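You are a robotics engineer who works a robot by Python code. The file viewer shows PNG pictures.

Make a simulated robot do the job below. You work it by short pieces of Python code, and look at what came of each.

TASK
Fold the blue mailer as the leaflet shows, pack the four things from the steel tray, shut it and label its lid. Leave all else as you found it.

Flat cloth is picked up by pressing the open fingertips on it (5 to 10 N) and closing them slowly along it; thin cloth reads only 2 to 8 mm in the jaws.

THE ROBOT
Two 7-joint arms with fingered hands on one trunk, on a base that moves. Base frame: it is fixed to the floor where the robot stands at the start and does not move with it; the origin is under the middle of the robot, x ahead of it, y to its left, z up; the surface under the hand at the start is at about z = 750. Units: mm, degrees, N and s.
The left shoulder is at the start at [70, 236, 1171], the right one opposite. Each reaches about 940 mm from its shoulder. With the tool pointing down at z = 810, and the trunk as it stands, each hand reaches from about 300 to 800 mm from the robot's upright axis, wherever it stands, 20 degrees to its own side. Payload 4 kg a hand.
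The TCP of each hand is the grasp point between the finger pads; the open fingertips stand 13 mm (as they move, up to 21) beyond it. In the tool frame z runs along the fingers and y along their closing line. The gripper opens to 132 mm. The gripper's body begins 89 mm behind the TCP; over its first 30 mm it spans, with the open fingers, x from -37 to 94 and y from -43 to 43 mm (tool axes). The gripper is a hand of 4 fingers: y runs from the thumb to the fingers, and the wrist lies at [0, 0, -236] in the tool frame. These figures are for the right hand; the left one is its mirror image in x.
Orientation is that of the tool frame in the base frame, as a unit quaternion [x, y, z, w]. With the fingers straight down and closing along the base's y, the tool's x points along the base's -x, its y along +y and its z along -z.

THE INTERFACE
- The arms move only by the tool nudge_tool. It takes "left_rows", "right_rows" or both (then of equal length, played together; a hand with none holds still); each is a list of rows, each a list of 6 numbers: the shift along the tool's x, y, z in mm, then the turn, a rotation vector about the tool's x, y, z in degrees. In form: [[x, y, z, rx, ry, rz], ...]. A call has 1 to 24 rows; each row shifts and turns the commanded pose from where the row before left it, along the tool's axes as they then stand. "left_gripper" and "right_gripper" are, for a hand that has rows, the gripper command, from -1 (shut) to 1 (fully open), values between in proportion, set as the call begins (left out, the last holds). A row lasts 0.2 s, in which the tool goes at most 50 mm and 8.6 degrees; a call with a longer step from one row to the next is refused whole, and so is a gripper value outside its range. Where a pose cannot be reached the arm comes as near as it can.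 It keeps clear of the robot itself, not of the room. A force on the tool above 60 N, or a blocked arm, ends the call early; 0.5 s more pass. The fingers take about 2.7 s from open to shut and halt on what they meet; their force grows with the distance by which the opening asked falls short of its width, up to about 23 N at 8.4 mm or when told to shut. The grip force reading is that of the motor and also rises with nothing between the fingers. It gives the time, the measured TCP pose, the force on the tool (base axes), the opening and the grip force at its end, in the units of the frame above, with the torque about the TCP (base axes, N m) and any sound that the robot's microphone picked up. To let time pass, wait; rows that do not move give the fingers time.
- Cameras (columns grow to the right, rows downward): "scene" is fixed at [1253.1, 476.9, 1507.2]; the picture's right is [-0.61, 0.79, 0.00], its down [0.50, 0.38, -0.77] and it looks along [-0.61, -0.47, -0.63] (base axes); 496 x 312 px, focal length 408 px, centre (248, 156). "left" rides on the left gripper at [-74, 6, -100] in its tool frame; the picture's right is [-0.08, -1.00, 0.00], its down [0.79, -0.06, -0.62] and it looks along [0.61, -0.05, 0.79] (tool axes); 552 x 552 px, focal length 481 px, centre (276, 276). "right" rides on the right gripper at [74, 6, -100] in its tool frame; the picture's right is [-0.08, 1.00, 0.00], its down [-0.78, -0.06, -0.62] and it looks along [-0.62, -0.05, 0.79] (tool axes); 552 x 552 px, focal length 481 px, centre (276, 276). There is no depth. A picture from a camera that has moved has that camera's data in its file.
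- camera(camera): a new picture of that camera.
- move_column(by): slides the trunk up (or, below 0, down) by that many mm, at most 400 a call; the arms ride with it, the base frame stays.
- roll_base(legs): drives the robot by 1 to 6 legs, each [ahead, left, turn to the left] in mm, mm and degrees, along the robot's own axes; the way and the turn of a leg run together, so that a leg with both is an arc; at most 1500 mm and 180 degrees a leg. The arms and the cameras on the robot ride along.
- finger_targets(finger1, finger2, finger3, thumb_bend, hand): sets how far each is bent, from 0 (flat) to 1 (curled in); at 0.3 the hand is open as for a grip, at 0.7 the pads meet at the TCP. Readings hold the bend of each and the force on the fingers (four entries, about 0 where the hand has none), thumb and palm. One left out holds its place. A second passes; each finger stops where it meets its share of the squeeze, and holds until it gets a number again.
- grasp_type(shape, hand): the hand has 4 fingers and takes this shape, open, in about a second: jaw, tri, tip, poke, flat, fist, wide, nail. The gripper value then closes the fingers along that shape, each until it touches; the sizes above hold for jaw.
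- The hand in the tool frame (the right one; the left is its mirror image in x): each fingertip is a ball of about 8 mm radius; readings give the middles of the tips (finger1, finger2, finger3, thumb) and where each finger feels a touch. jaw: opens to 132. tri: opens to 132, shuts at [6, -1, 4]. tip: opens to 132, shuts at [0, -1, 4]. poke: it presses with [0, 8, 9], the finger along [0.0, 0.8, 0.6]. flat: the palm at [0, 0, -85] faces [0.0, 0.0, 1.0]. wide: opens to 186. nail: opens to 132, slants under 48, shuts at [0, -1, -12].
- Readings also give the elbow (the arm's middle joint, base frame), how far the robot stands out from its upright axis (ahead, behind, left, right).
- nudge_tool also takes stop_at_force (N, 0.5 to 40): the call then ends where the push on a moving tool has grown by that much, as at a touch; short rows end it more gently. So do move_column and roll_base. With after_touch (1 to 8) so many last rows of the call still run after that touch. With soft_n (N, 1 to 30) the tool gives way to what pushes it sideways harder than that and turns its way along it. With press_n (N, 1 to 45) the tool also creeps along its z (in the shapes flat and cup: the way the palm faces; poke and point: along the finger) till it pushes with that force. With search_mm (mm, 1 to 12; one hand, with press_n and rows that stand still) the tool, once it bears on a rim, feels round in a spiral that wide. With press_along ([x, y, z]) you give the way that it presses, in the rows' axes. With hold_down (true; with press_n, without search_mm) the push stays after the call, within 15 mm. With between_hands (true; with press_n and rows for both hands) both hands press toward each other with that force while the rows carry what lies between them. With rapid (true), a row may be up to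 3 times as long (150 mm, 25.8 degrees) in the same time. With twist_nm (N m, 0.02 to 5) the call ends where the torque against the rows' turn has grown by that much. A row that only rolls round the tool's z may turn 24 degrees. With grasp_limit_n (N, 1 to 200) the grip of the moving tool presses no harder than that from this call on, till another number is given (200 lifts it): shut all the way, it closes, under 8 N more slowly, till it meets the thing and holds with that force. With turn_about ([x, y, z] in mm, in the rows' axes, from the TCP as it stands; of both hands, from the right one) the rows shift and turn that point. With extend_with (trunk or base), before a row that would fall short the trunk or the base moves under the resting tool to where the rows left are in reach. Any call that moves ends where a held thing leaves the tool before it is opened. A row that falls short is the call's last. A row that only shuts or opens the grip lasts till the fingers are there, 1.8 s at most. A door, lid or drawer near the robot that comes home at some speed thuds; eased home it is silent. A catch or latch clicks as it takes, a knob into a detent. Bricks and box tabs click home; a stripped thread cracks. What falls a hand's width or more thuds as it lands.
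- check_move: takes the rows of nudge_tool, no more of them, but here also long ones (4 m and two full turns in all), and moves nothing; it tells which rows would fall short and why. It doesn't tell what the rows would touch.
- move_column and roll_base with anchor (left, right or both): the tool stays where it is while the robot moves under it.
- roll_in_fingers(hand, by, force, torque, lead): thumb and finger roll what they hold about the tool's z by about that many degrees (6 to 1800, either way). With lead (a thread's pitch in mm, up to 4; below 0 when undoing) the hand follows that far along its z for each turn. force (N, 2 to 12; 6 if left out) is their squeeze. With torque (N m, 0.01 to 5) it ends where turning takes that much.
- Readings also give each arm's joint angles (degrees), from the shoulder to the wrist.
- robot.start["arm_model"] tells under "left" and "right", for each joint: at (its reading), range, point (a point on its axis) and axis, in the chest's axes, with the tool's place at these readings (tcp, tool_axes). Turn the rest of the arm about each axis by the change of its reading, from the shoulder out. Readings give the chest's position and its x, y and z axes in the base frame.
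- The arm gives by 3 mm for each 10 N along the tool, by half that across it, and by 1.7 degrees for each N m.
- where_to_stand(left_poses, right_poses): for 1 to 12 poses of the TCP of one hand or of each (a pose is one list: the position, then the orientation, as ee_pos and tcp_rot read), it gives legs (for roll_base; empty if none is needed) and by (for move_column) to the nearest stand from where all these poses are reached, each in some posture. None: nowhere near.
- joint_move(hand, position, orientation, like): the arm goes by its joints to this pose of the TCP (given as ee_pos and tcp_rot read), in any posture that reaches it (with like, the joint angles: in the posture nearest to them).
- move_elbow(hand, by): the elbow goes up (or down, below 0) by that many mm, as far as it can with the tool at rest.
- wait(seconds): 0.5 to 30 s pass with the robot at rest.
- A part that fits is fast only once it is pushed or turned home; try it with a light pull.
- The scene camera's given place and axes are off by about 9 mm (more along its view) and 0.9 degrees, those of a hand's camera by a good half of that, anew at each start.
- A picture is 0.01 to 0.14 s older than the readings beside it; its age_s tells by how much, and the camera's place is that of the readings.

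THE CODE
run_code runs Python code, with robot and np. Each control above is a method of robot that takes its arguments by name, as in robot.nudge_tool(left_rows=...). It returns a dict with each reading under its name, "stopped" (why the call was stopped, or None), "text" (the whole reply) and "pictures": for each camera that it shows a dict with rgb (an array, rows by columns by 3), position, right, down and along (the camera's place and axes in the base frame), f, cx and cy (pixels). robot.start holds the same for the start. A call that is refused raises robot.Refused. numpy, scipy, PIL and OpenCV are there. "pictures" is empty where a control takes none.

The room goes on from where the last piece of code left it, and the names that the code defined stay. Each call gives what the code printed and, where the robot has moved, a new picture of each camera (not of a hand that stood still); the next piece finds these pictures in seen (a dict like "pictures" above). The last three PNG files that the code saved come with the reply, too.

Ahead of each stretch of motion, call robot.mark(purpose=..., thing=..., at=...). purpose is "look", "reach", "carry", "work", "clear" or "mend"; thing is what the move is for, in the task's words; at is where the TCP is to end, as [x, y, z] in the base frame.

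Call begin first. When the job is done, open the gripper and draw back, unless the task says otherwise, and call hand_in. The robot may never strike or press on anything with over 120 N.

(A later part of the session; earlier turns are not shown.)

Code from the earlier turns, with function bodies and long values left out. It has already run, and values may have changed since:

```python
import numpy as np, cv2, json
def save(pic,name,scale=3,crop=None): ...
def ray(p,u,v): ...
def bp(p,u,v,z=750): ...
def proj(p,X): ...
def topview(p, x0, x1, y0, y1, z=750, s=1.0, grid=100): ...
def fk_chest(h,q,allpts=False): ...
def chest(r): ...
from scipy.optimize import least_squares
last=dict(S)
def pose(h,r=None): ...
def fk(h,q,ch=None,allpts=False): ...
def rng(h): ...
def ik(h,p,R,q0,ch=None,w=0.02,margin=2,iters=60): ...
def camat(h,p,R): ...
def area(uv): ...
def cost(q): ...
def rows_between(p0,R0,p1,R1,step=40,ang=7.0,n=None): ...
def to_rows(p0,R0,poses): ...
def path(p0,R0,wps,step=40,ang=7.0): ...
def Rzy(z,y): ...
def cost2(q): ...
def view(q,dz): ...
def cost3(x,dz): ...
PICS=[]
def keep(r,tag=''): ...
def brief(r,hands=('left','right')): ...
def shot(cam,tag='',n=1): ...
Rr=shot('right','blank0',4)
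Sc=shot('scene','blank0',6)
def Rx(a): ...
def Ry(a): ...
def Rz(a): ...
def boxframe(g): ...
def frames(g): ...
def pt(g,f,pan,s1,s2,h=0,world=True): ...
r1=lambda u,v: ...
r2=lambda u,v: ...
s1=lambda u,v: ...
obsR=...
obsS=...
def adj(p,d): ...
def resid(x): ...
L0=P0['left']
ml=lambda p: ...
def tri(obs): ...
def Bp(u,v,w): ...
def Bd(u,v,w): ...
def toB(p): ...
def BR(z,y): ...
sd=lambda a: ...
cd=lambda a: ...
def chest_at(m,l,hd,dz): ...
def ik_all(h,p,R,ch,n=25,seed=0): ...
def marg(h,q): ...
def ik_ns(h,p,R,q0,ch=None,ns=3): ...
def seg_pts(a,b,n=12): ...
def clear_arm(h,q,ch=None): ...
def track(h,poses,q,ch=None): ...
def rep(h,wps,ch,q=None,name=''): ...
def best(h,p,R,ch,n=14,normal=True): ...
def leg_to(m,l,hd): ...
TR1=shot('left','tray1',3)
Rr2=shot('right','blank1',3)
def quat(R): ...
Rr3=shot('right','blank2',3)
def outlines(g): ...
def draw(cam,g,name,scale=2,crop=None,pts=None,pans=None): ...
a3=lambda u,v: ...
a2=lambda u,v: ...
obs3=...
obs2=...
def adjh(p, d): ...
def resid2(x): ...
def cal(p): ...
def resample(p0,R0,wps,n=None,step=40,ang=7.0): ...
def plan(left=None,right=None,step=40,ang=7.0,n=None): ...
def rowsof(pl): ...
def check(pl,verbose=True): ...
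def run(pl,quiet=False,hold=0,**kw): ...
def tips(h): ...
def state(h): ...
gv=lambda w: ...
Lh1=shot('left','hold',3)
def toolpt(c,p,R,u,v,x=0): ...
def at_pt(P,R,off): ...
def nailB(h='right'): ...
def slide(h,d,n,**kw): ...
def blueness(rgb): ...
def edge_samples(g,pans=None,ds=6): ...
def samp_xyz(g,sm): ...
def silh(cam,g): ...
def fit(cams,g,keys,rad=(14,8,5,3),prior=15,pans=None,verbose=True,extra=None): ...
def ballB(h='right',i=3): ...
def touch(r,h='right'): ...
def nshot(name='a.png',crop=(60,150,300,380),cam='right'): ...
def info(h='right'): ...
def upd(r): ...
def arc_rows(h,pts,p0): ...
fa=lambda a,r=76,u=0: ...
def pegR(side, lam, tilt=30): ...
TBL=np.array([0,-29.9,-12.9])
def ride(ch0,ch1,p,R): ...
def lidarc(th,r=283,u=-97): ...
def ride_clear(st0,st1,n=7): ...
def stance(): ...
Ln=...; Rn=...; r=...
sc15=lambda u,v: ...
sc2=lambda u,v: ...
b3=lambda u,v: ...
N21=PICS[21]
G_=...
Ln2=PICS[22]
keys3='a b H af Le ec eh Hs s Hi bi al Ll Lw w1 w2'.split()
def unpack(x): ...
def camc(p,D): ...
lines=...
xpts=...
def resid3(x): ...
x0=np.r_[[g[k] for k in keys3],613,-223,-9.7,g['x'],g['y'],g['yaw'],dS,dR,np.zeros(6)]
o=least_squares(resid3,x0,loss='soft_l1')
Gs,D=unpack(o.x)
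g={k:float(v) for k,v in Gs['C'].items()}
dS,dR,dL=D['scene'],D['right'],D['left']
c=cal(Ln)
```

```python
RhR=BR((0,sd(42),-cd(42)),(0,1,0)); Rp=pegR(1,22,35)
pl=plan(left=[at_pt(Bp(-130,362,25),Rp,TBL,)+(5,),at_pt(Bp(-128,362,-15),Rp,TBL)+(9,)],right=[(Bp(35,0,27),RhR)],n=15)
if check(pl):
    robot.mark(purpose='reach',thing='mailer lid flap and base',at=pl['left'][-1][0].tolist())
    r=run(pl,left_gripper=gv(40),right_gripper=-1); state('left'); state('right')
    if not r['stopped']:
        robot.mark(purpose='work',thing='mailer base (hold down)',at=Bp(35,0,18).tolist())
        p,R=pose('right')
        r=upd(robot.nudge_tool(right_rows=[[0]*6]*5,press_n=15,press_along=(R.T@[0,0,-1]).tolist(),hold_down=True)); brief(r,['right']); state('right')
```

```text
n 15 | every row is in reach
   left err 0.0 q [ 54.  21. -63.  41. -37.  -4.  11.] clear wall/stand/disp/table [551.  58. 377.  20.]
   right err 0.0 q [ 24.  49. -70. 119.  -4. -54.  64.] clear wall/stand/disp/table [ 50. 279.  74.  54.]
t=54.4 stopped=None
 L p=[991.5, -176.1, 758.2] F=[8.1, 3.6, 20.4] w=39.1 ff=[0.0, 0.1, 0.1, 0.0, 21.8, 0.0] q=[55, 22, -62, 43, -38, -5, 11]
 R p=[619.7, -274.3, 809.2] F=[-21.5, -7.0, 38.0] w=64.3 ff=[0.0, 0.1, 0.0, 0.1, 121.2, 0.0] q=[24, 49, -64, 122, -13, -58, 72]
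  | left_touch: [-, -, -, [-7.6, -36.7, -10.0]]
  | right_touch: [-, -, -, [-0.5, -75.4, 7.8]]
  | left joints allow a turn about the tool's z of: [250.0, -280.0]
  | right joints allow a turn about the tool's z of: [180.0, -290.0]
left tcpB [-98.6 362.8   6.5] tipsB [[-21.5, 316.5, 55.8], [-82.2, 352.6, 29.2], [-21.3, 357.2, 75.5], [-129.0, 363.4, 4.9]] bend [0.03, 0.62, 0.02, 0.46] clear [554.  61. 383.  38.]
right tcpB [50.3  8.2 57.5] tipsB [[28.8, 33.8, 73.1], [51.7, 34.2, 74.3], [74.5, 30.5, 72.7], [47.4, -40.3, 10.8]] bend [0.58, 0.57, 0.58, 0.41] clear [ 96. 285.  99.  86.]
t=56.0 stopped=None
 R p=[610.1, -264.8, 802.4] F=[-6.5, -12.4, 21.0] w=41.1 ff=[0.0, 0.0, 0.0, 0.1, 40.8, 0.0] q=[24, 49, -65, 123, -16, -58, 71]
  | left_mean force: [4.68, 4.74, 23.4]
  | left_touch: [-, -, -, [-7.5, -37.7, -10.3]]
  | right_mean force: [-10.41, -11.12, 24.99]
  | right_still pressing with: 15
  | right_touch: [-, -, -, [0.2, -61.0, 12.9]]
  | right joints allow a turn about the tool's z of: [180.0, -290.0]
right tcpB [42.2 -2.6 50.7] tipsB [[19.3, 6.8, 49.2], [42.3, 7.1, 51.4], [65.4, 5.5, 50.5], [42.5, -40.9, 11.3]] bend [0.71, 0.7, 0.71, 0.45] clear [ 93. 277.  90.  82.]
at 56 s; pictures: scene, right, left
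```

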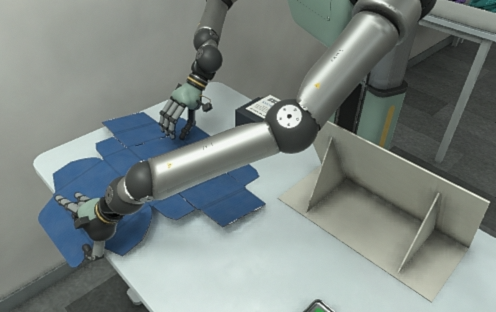

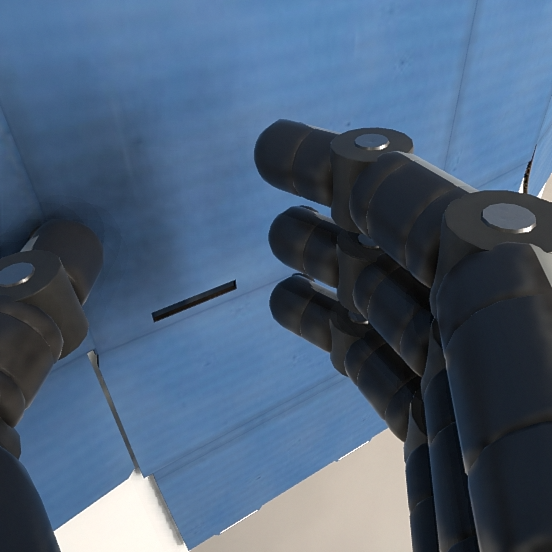

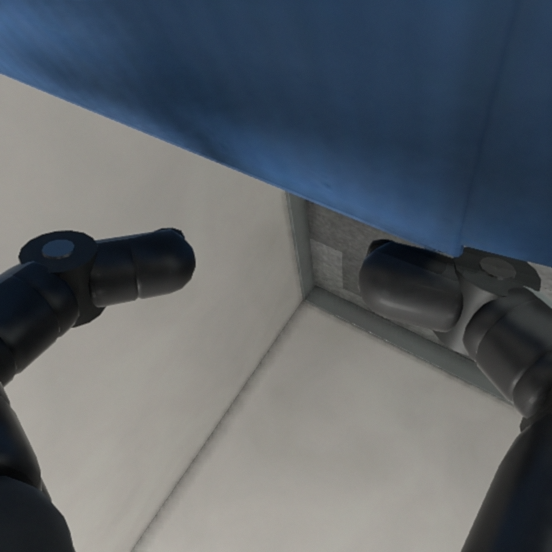

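```python
robot.mark(purpose='mend',thing='mailer',at=(pose('left')[0]+[0,0,40]).tolist())
pl=plan(left=[(pose('left')[0]+[0,0,40],None)],right=[(pose('right')[0]+[0,0,18],None)],n=4)
r=run(pl,hold=3,right_gripper=-1); state('left'); state('right')
Ln=shot('left','tuck',2); Rn=shot('right','h',2); Sn=shot('scene','n',3)
save(Sn,'a.png',5,(20,85,300,290))
```

```text
t=58.8 stopped=None
 L p=[988.8, -178.3, 783.5] F=[0.7, 0.2, -0.3] w=40.4 ff=[0.1, 0.0, 0.0, 0.0, 0.1, 0.0] q=[54, 26, -60, 52, -42, -9, 15]
 R p=[614.6, -257.4, 813.7] F=[-0.2, 0.1, -0.1] w=0.0 ff=[0.1, 0.0, 0.0, 0.1, 0.0, 0.0] q=[24, 50, -64, 125, -15, -58, 71]
  | left_mean force: [-0.14, 0.08, 0.07]
  | right_mean force: [-0.15, -0.2, -0.03]
  | left joints allow a turn about the tool's z of: [250.0, -260.0]
  | right joints allow a turn about the tool's z of: [180.0, -290.0]
left tcpB [-96.  360.4  31.8] tipsB [[-19.5, 315.1, 82.9], [-79.9, 350.7, 54.9], [-19.9, 356.2, 102.5], [-127.6, 364.2, 25.1]] bend [0.03, 0.62, 0.02, 0.44] clear [552.  65. 396.  64.]
right tcpB [34.2  0.8 62. ] tipsB [[11.3, 4.2, 59.5], [33.4, 8.2, 61.0], [57.9, 3.9, 59.4], [34.2, -3.2, 54.5]] bend [0.73, 0.71, 0.73, 0.7] clear [ 91. 270.  94.  93.]
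at 59 s; pictures: scene, right, left, a.png
```

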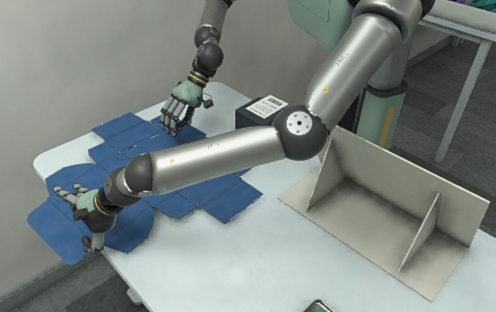

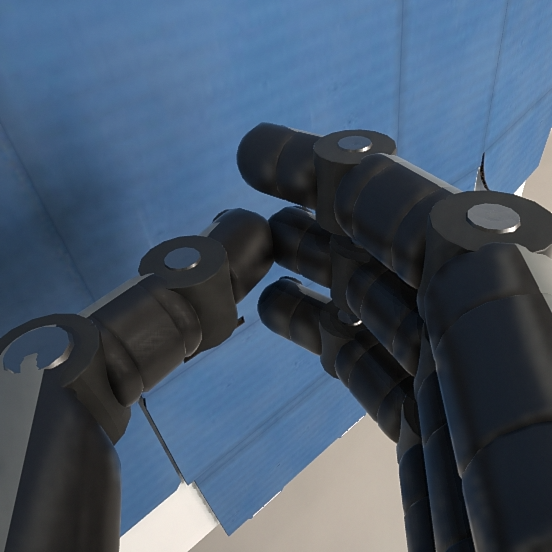

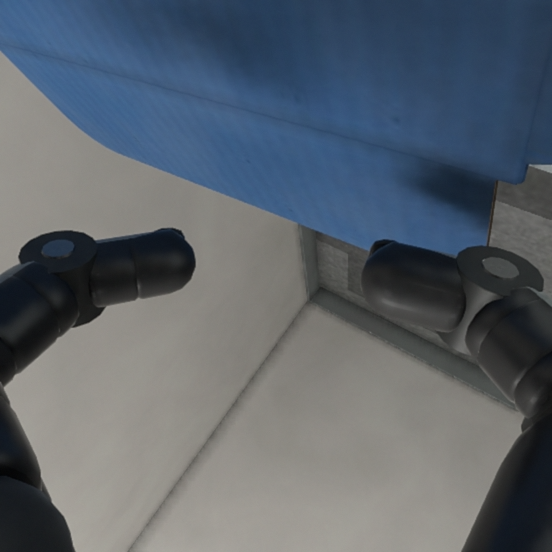

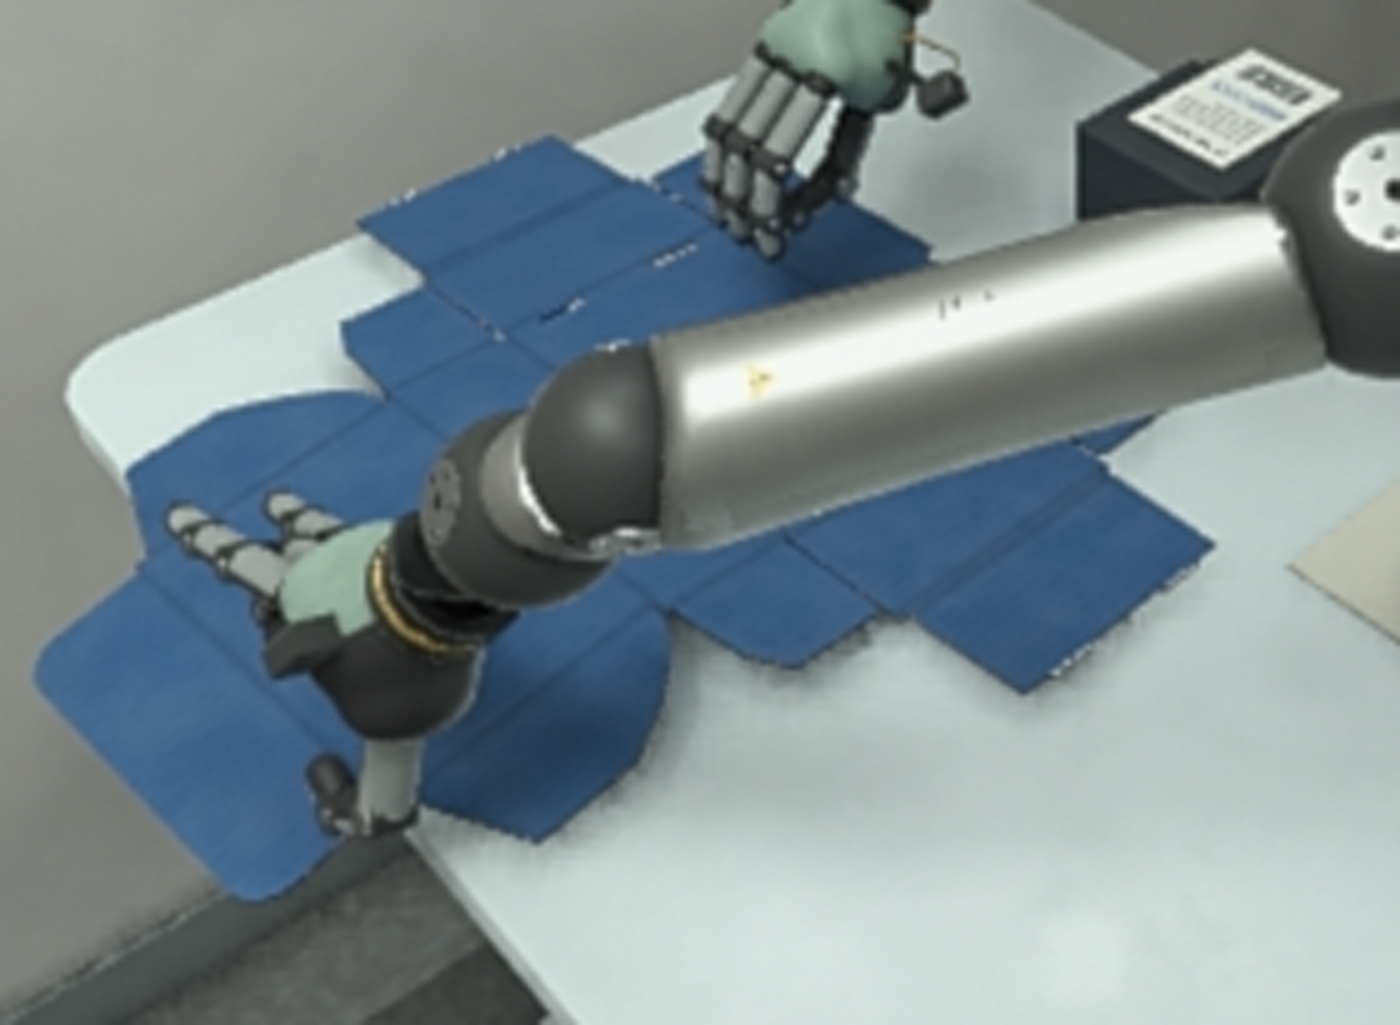

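```python
def boxframe(g):
    Rb=Rz(g['yaw'])@np.array([[0,1,0],[-1,0,0],[0,0,1.]])@Rx(g.get('pitch',0))@Ry(g.get('roll',0)); return np.array([g['x'],g['y'],g['z']]),Rb
def fitpts(g,keys,obs,prior=30,verbose=True):
    gi=dict(g)
    def rs_(x):
        gg=dict(gi); gg.update(zip(keys,x)); f=frames(gg); out=[]
        for c,pan,e1,e2,uv in obs: out+=list((proj(c,pt(gg,f,pan,eval(str(e1),{},gg),eval(str(e2),{},gg)))-uv)/(2 if c['f']>450 else 0.7))
        return np.array(out+[(gg[k]-gi[k])/prior for k in keys])
    o=least_squares(rs_,[gi[k] for k in keys],loss='soft_l1'); gg=dict(gi); gg.update(zip(keys,o.x.tolist()))
    cov=np.linalg.pinv(o.jac.T@o.jac)
    if verbose: print({k:(round(gg[k],1),round(float(np.sqrt(cov[i,i])),1)) for i,k in enumerate(keys)},'rms',round(float(np.sqrt(np.mean(o.fun**2))),2))
    return gg
g.update(pitch=0.,roll=0.); gflat=dict(g)
s5=lambda u,v:(20+u/5,85+v/5); cS=cal(Sn); cR=cal(Rn); cL=cal(Ln)
ob=[(cS,'R2','-bi','Hi',s5(551,135)),(cS,'R2','bi','Hi',s5(357,222)),(cS,'R','b','Hs',s5(422,287)),(cS,'base','a','b',s5(503,341)),(cS,'eBR','eh','Le',s5(342,325)),(cS,'B','af','H',s5(384,398)),
(cS,'wR','w2','Lw',s5(125,472)),(cS,'wR','w1','Lw',s5(215,413)),(cS,'lid','al','Ll',s5(138,565)),(cS,'L2','-bi','Hi',s5(1216,545)),(cS,'L2','bi','Hi',s5(1025,694)),(cS,'L','b','Hs',s5(898,622)),(cS,'eBL','eh','Le',s5(796,668)),(cS,'B','-af','H',s5(675,609)),(cS,'wL','w2','Lw',s5(537,843)),(cS,'wL','w1','Lw',s5(641,764)),(cS,'base','-a','b',s5(786,538)),
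(cR,'R2','-bi','Hi',(229,537)),(cR,'R','-b','Hs',(188,485)),(cR,'base','a','-b',(144,400)),(cR,'lid','al',0,(484,153)),(cL,'lid','-al','Ll',(524,183))]
g2=fitpts(dict(g,x=655),['x','y','z','yaw','pitch','B','lid','tuck'],ob)
g2=fit([cS,cR,cL],g2,['x','y','z','yaw','pitch','B','lid','tuck','F'],rad=(8,5,3))
f=frames(g2)
for n,a in dict(Fedge=('F',0,g2['H']),Fcrease=('F',0,0),Bcrease=('B',0,0),lidcrease=('lid',0,0),lidend=('lid',0,g2['Ll']),tuck=('tuck',0,72),tuckL=('tuck',-112,40),Ltip=('L2',0,75),Ltipb=('L2',73,75)).items(): print(n,toB(pt(g2,f,*a)))
draw(cS,g2,'a.png',5,(20,85,300,290)); draw(cL,g2,'b.png',1.5); draw(cR,g2,'c.png',1.5)
```

```text
{'x': (662.6, 0.5), 'y': (-222.9, 0.8), 'z': (755.2, 1.0), 'yaw': (-4.2, 0.1), 'pitch': (2.0, 0.6), 'B': (4.5, 1.9), 'lid': (-12.7, 1.6), 'tuck': (0.0, 30.0)} rms 0.87
{'x': (663.7, 0.2), 'y': (-221.8, 0.4), 'z': (756.3, 0.3), 'yaw': (-4.6, 0.1), 'pitch': (2.1, 0.3), 'B': (4.7, 0.7), 'lid': (-13.1, 0.8), 'tuck': (-7.4, 0.8), 'F': (3.6, 1.0)} [282, 66, 39] rms 0.84
Fedge [   1.4 -110.9    3.5]
Fcrease [ -3.1 -34.8   1.6]
Bcrease [-12.5 123.7   7.5]
lidcrease [-16.9 199.3  16.6]
lidend [-26.  352.6  -0.3]
tuck [-30.2 422.4 -17.3]
tuckL [-140.1  384.7   -9.8]
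Ltip [-293.    27.6    4.6]
Ltipb [-297.3  100.4    7.3]
at 59 s; pictures: a.png, b.png, c.png
```

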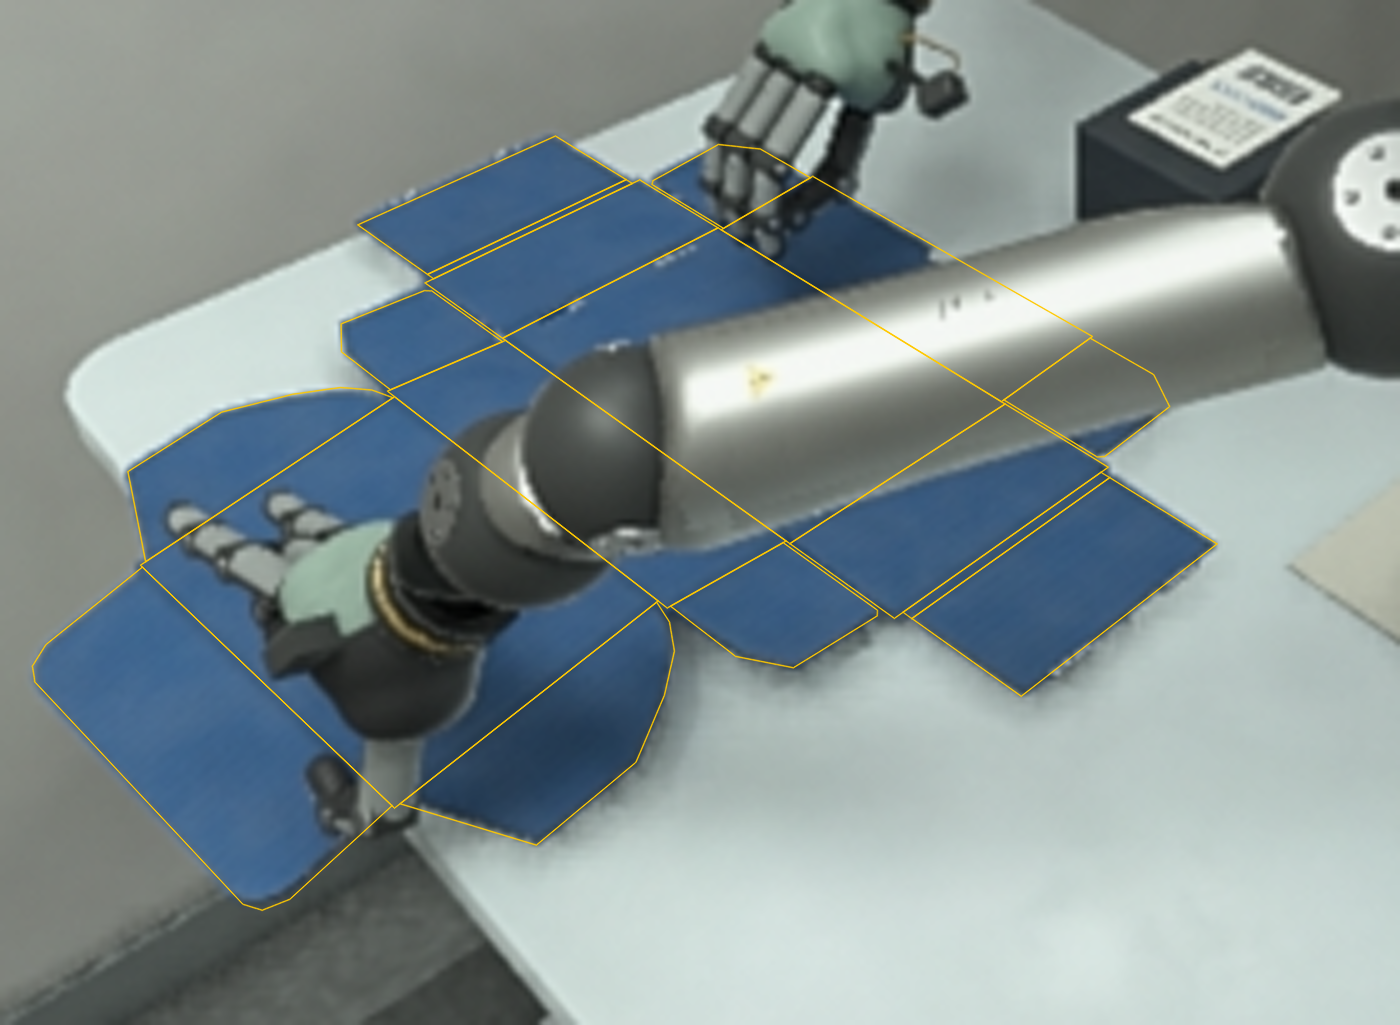

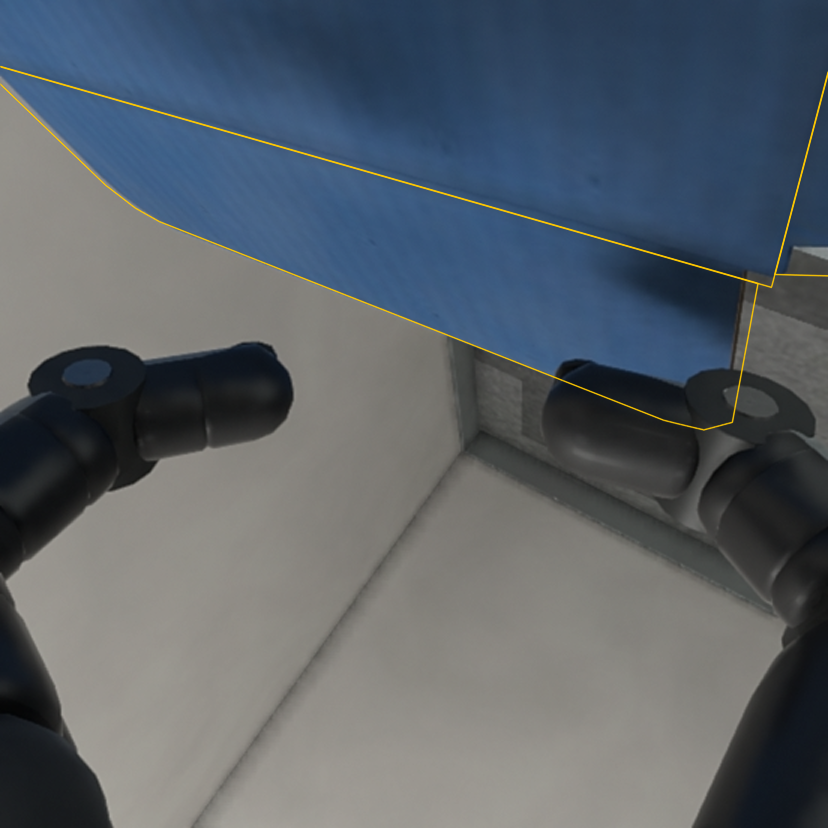

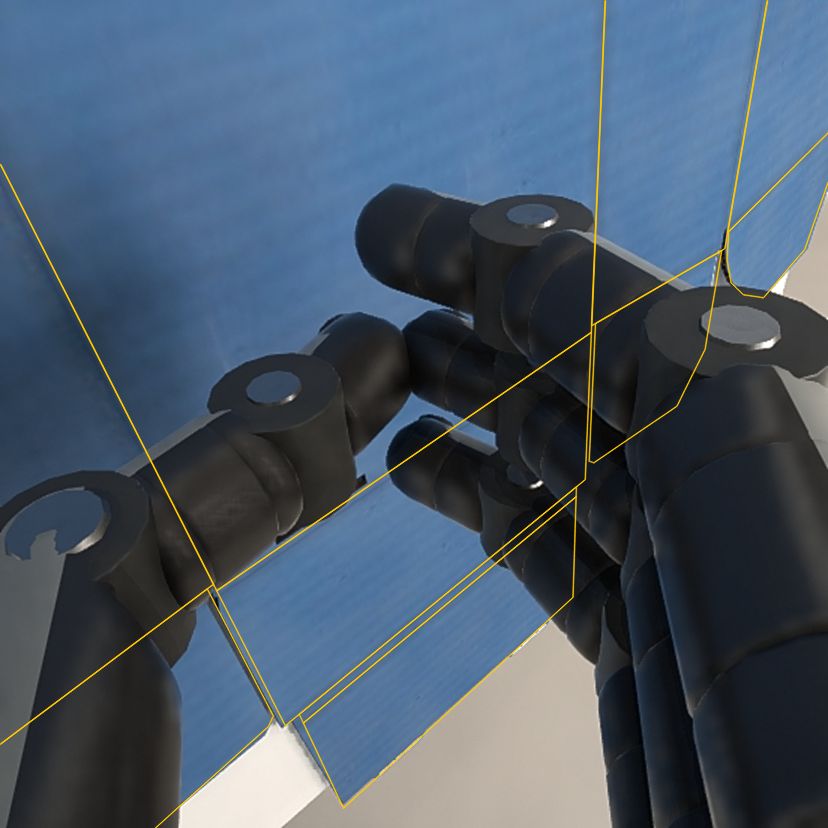

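```python
g=dict(g2,pitch=0.,z=751.7,F=0.,B=6.)
robot.mark(purpose='mend',thing='mailer',at=Bp(40,-45,19).tolist())
tb=np.array(last['right_fingertips'][3])
pl=plan(right=[at_pt(Bp(40,5,22),RhR,tb)],step=20)
if check(pl,False):
    r=run(pl,quiet=True); print(r['stopped'],ballB())
    r=slide('right',(0,0,-16),4,stop_at_force=4); print(r['stopped'],ballB()); info()
    p,R=pose('right'); dn=(R.T@[0,0,-1]).tolist(); v=R.T@Bd(8,-50,0)/5
    r=upd(robot.nudge_tool(right_rows=[[0]*6]*2+[[*map(float,v),0,0,0]]*5,press_n=8,press_along=dn,hold_down=True)); info()
    Ln=shot('left','tuck',2); Rn=shot('right','h',2); Sn=shot('scene','n',3)
    d=Bd(8,-50,0); g=fit([cal(Sn),cal(Rn),cal(Ln)],dict(g,x=g['x']+d[0],y=g['y']+d[1]),['x','y','yaw','B','lid','tuck'],rad=(20,14,8,5,3))
    draw(cal(Sn),g,'a.png',5,(20,85,300,290)); draw(cal(Ln),g,'b.png',1.5)
```

```text
None [40.1  5.9 29.2]
None [39.7  5.3 12.9]
F [-0.1 -0.6  1. ] ff [0.3, 0.0, 0.0, 0.1, 0.1, 0.0] thumb [39.7  5.3 12.9] tool [-0.7 -3.9  1.1] touch-rel [None, None, None, None]
F [0.2 3.1 6.9] ff [0.0, 0.0, 0.1, 0.1, 11.5, 0.0] thumb [ 46.3 -40.4   9.8] tool [ 0.  -1.7  1. ] touch-rel [None, None, None, [-0.1, -2.0, 6.0]]
{'x': (656.5, 1.1), 'y': (-222.4, 0.5), 'yaw': (-6.3, 0.2), 'B': (19.9, 1.0), 'lid': (-47.7, 1.5), 'tuck': (94.8, 3.1)} [182, 11, 2] rms 1.97
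at 64 s; pictures: scene, right, a.png, b.png
```

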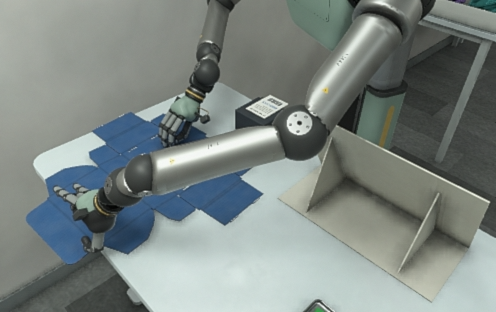

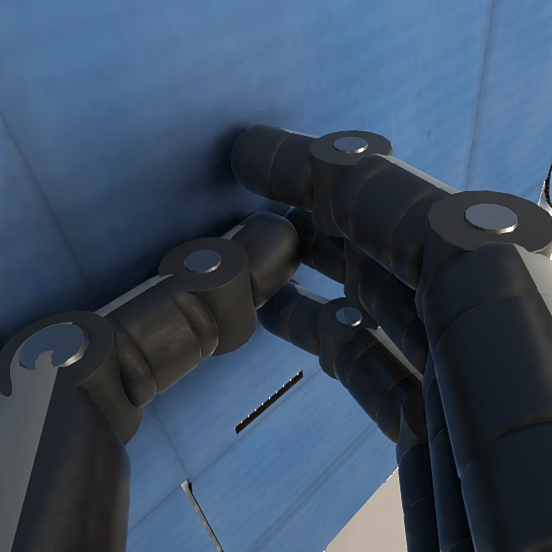

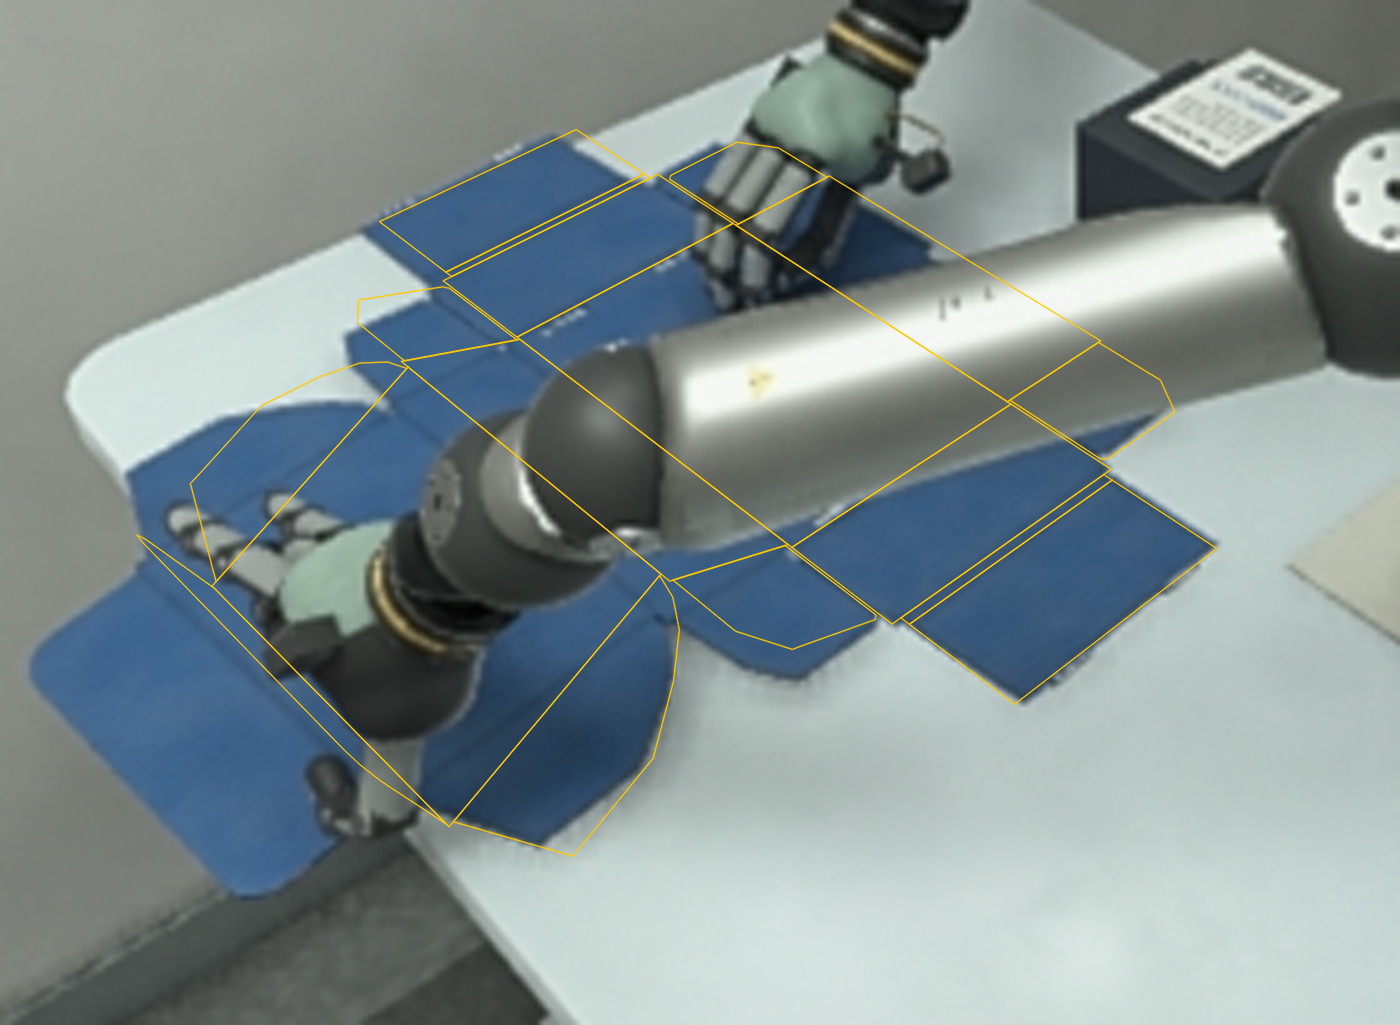

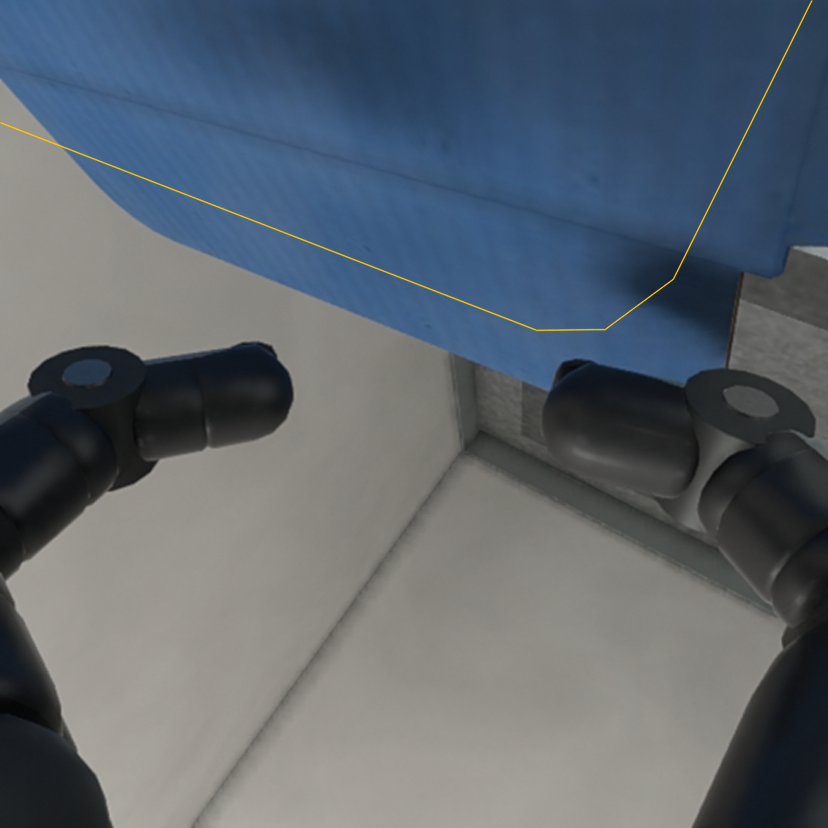

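```python
g=fit([cal(Sn),cal(Rn),cal(Ln)],dict(g2,pitch=0.,z=751.7,F=0.,B=5.,lid=-9.),['x','y','yaw','B','lid','tuck'],rad=(8,5,3),prior=5)
c=cal(Ln); print('flap edge',toB(bp(c,494,182,751.7)),toB(bp(c,485,240,746)),'table edge',toB(bp(c,530,165,750)),toB(bp(c,551,170,750)))
state('left'); state('right')
Rp=pegR(1,22,35)
pl=plan(left=[at_pt(Bp(-132,329,22),Rp,TBL)+(15,),at_pt(Bp(-130,329,-19),Rp,TBL)+(12,)])
check(pl)
```

```text
{'x': (662.6, 0.3), 'y': (-223.1, 0.4), 'yaw': (-4.5, 0.1), 'B': (4.6, 0.6), 'lid': (-7.7, 0.9), 'tuck': (-5.4, 0.8)} [289, 12, 38] rms 0.79
flap edge [-112.4  308.5    0. ] [-112.4  335.8   -5.7] table edge [-118.4  302.7   -1.7] [-122.6  302.6   -1.7]
left tcpB [-70.7 321.9  31.8] tipsB [[2.9, 272.1, 82.9], [-55.2, 311.2, 54.9], [5.0, 313.1, 102.5], [-102.0, 327.6, 25.1]] bend [0.03, 0.62, 0.02, 0.44] clear [554.  65. 396.  64.]
right tcpB [ 45.  -38.8  11.7] tipsB [[22.7, -34.8, 8.8], [45.5, -26.7, 12.7], [68.2, -37.7, 9.0], [45.0, -39.4, 9.8]] bend [0.73, 0.68, 0.73, 0.71] clear [100. 288.  72.  42.]
n 6 | every row is in reach
   left err 0.0 q [ 51.  25. -61.  46. -36.  -6.  13.] clear wall/stand/disp/table [564.  51. 385.  16.]
at 64 s; pictures: scene
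```

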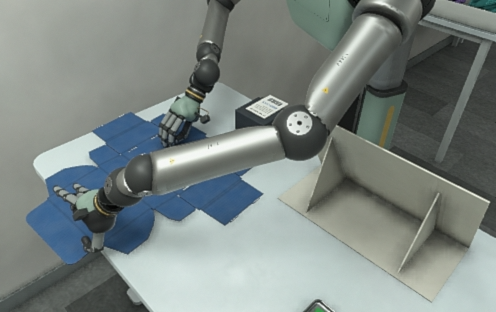

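```python
robot.mark(purpose='reach',thing='mailer lid flap',at=pl['left'][-1][0].tolist())
pR=pose('right')[0]
pl=plan(left=[at_pt(Bp(-132,329,20),Rp,TBL)+(12,),at_pt(Bp(-130,329,-19),Rp,TBL)+(12,)],right=[(pR+Bd(-3,8,12),None,10),(pR+Bd(-15,40,12),None,12),(pR+Bd(-20,48,3),None,10)],n=6)
if check(pl,False):
    r=run(pl,stop_at_force=6); state('left')
    if not r['stopped']:
        p,R=pose('right'); r=upd(robot.nudge_tool(right_rows=[[0]*6]*4,press_n=12,press_along=(R.T@[0,0,-1]).tolist(),hold_down=True)); info()
        r=slide('left',(38,0,0),3,stop_at_force=4); print(r['stopped']); info('left')
```

```text
t=67.5 stopped=stopped in row 6 (right hand): the force on the tool changed by as much as was asked; the commanded pose now lies on the row's line, as far along as the tool got
 L p=[996.7, -149.2, 740.0] F=[0.5, -0.2, 0.4] w=40.1 ff=[0.0, 0.0, 0.1, 0.0, 0.9, 0.0] q=[51, 26, -60, 48, -37, -7, 14]
 R p=[667.8, -251.1, 766.4] F=[-0.2, -0.4, 2.3] w=0.0 ff=[0.0, 0.0, 0.0, 0.0, 0.0, 0.0] q=[26, 40, -67, 111, -10, -54, 65]
  | left_touch: [-, -, -, [-11.4, -57.1, -56.7]]
  | left joints allow a turn about the tool's z of: [250.0, -270.0]
  | right joints allow a turn about the tool's z of: [180.0, -300.0]
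  | stopped in row 6 (right hand): the force on the tool changed by as much as was asked; the commanded pose now lies on the row's line, as far along as the tool got
left tcpB [-99.9 327.3 -11.7] tipsB [[-23.5, 282.1, 39.6], [-83.8, 317.6, 11.4], [-24.0, 323.1, 59.2], [-131.5, 331.1, -18.5]] bend [0.03, 0.62, 0.02, 0.44] clear [582.  50. 389.  21.]
at 68 s; pictures: scene, right, left
```

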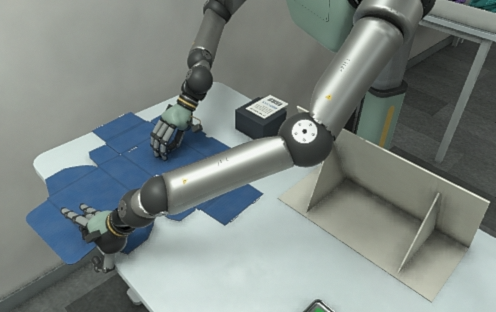

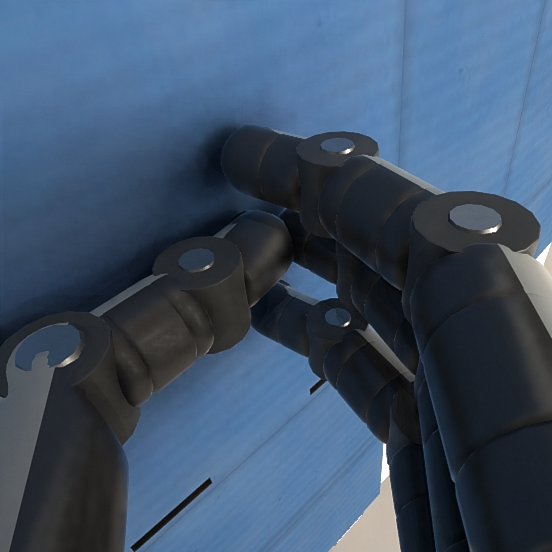

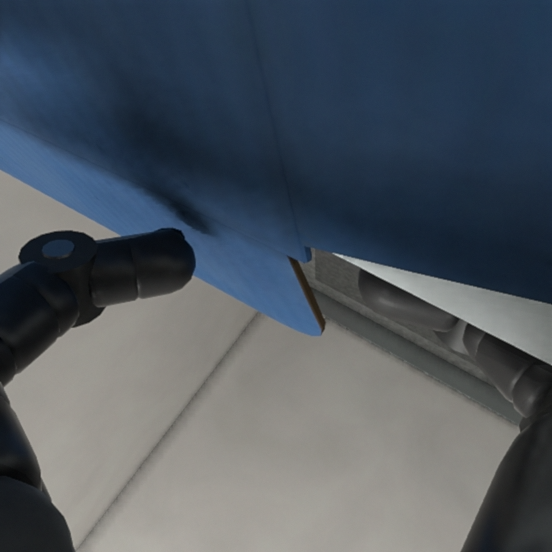

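```python
robot.mark(purpose='work',thing='mailer back wall and lid',at=Bp(-62,332,-12).tolist())
p,R=pose('right'); r=upd(robot.nudge_tool(right_rows=[[0]*6]*3,press_n=12,press_along=(R.T@[0,0,-1]).tolist(),hold_down=True)); info()
r=slide('left',(38,5,1),3,stop_at_force=4); print(r['stopped']); info('left')
```

```text
F [ 0.9 -2.8 12.6] ff [5.1, 0.0, 2.3, 0.1, 10.4, 0.0] thumb [26.   5.5 11.3] tool [ 0.5 -2.8 -0.2] touch-rel [[-0.5, -0.7, 8.5], None, [-2.3, -1.5, 8.8], [-1.0, -0.5, 7.2]]
None
F [-0.3  0.2 -0.2] ff [0.0, 0.0, 0.1, 0.0, 0.0, 0.0] thumb [-92.9 334.  -15.9] tool [  0.  -30.6 -12.4] touch-rel [None, None, None, None]
at 71 s; pictures: scene, left
```

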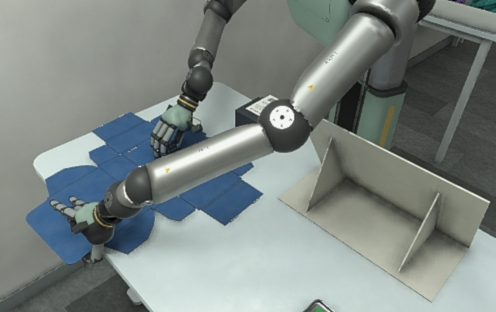

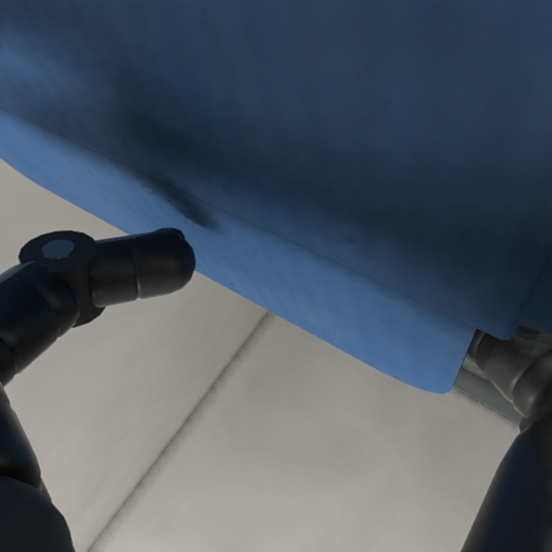

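```python
def lidarc(th,r,u=-92): return Bp(u,g['b']+r*cd(th)+11*sd(th),r*sd(th)-11*cd(th))
wps=[at_pt(lidarc(a,255+a*0.36),pegR(1,22,35),TBL) for a in np.linspace(2,50,9)]
pl=plan(left=wps,step=22)
if check(pl):
    r=run(pl); info('left'); info('right')
    Ln=shot('left','lid',1); Rn=shot('right','h',1); Sn=shot('scene','n',3); save(Sn,'a.png',5,(20,20,300,270))
```

```text
n 11 | every row is in reach
   left err 0.0 q [ 61.  35. -53.  85. -62. -25.  44.] clear wall/stand/disp/table [534.  63. 377.  41.]
t=74.5 stopped=None
 L p=[926.5, -183.7, 959.1] F=[1.7, -0.2, -0.8] w=39.7 ff=[0.1, 0.1, 0.0, 0.0, 1.4, 0.0] q=[59, 34, -51, 86, -63, -26, 44]
  | left_touch: [-, -, -, [-4.0, -24.6, -17.9]]
  | right_still pressing with: 12
  | right_touch: [[22.3, -2.9, 13.3], -, [-24.2, -2.9, 13.0], [0.3, -3.4, 6.7]]
  | left joints allow a turn about the tool's z of: [260.0, -150.0]
F [ 0.1  1.7 -0.8] ff [0.1, 0.1, 0.0, 0.0, 1.4, 0.0] thumb [-90.9 262.2 201.5] tool [ -0.3 -29.  -12.4] touch-rel [None, None, None, [-3.7, 4.4, -5.5]]
F [ 0.2 -2.5 13.1] ff [3.4, 0.0, 2.7, 0.0, 11.7, 0.1] thumb [26.   5.7 11.2] tool [ 0.5 -2.8 -0.2] touch-rel [[-0.5, -0.9, 8.9], None, [-1.2, -1.6, 8.8], [-0.2, -0.6, 6.9]]
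at 75 s; pictures: scene, left, a.png
```

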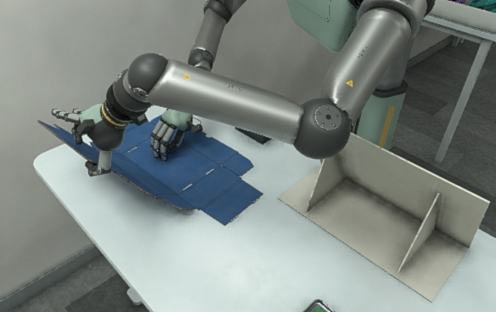

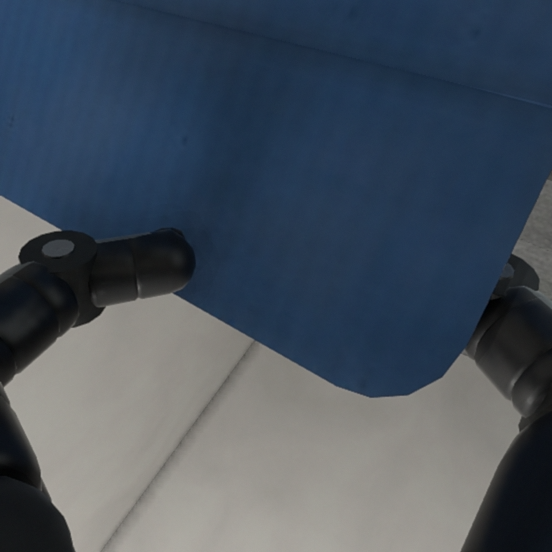

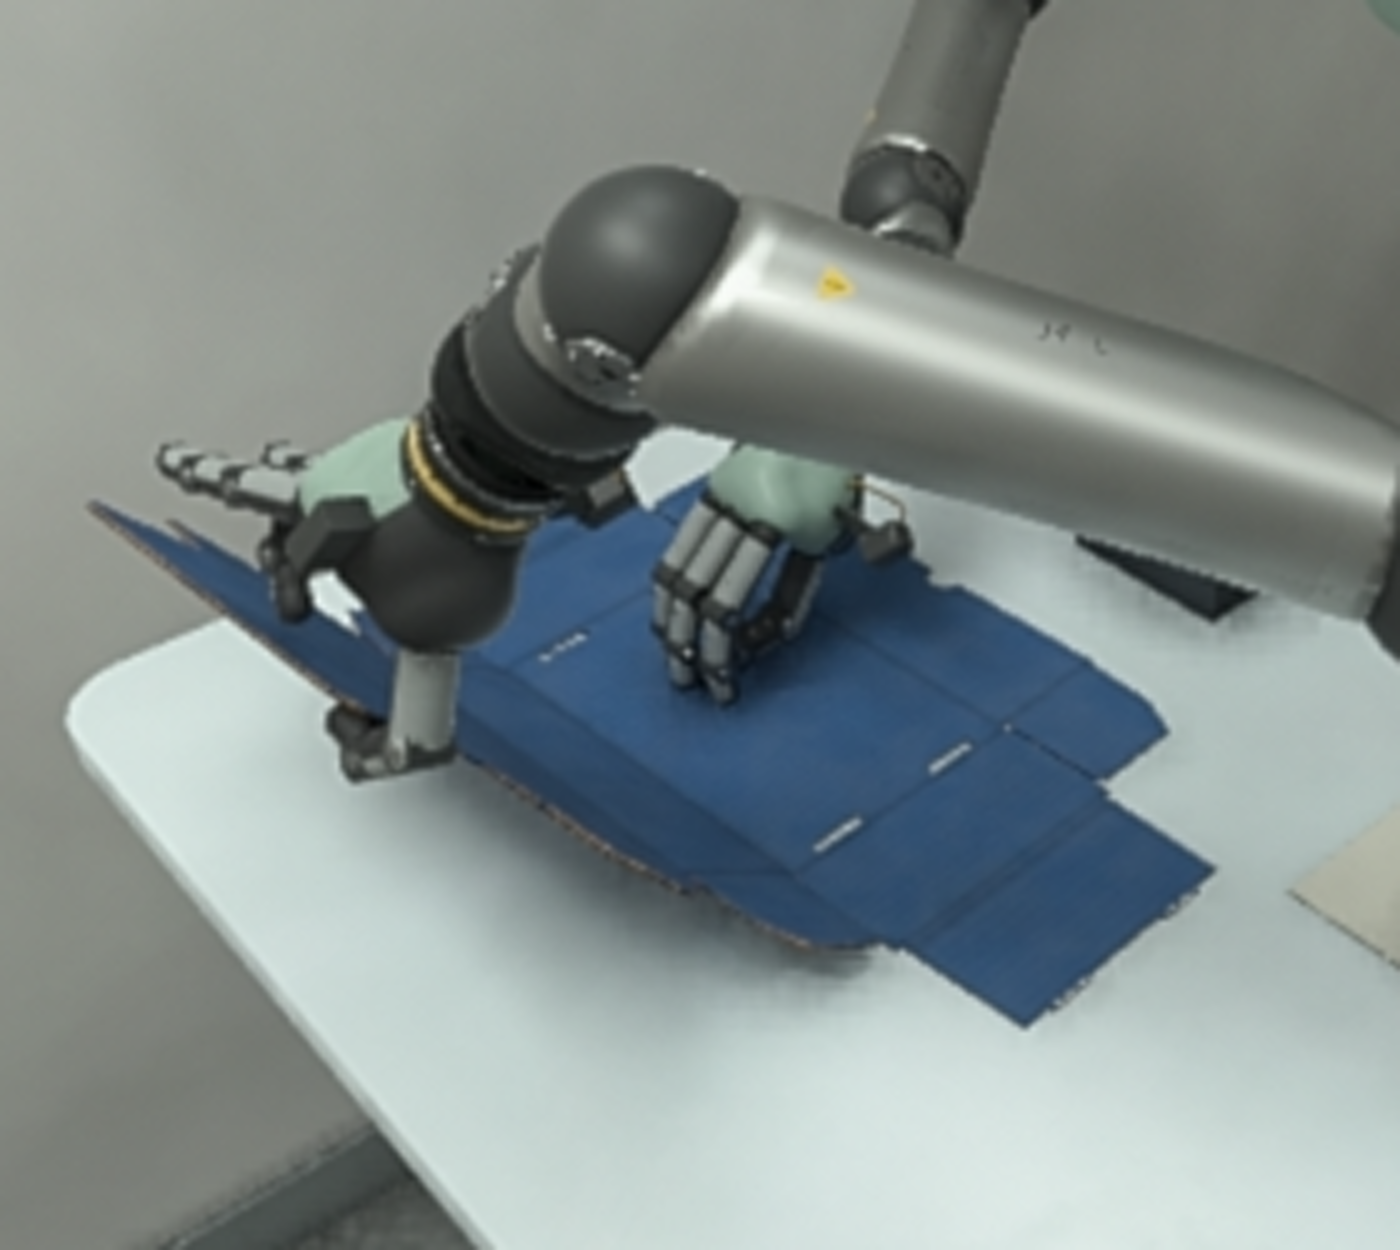

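```python
s5=lambda u,v:(20+u/5,20+v/5); cS=cal(Sn); cL=cal(Ln)
ob=[(cS,'L2','-bi','Hi',s5(1216,868)),(cS,'L2','bi','Hi',s5(1025,1027)),(cS,'base','-a','-b',s5(1005,727)),(cS,'base','-a','b',s5(795,873)),(cS,'F','-af','H',s5(1088,658)),(cS,'eFL','eh','Le',s5(1169,732)),(cS,'B','-af','H',s5(693,882)),(cS,'tuck','al-8','Lt-4',s5(90,503))]
g2=fitpts(dict(g,B=40,lid=10,tuck=0),['x','y','yaw','B','lid'],ob)
g2=fit([cS,cL],g2,['x','y','yaw','B','lid','tuck'],rad=(10,8,5,3),prior=5)
draw(cS,g2,'a.png',5,(20,20,300,270)); draw(cL,g2,'b.png',1.5)
f=frames(g2); 
def incoords(g,pan,X):
    O,Rb=boxframe(g); o,e1,e2,n=frames(g)[pan]; d=(np.asarray(X)-O)@Rb-o; return np.stack([d@e1,d@e2,d@n],-1)
print(incoords(g2,'tuck',tips('left')))
```

```text
{'x': (662.4, 2.1), 'y': (-223.3, 1.2), 'yaw': (-3.9, 0.5), 'B': (33.0, 1.9), 'lid': (22.9, 2.2)} rms 0.81
{'x': (660.7, 0.3), 'y': (-222.2, 0.4), 'yaw': (-4.4, 0.1), 'B': (36.0, 0.4), 'lid': (20.5, 0.6), 'tuck': (-6.7, 0.6)} [292, 14] rms 1.45
[[ 17.9  58.   61.7]
 [-42.7  60.   16.8]
 [ 17.7  99.5  43.1]
 [-89.9  45.7 -11. ]]
at 75 s; pictures: a.png, b.png
```

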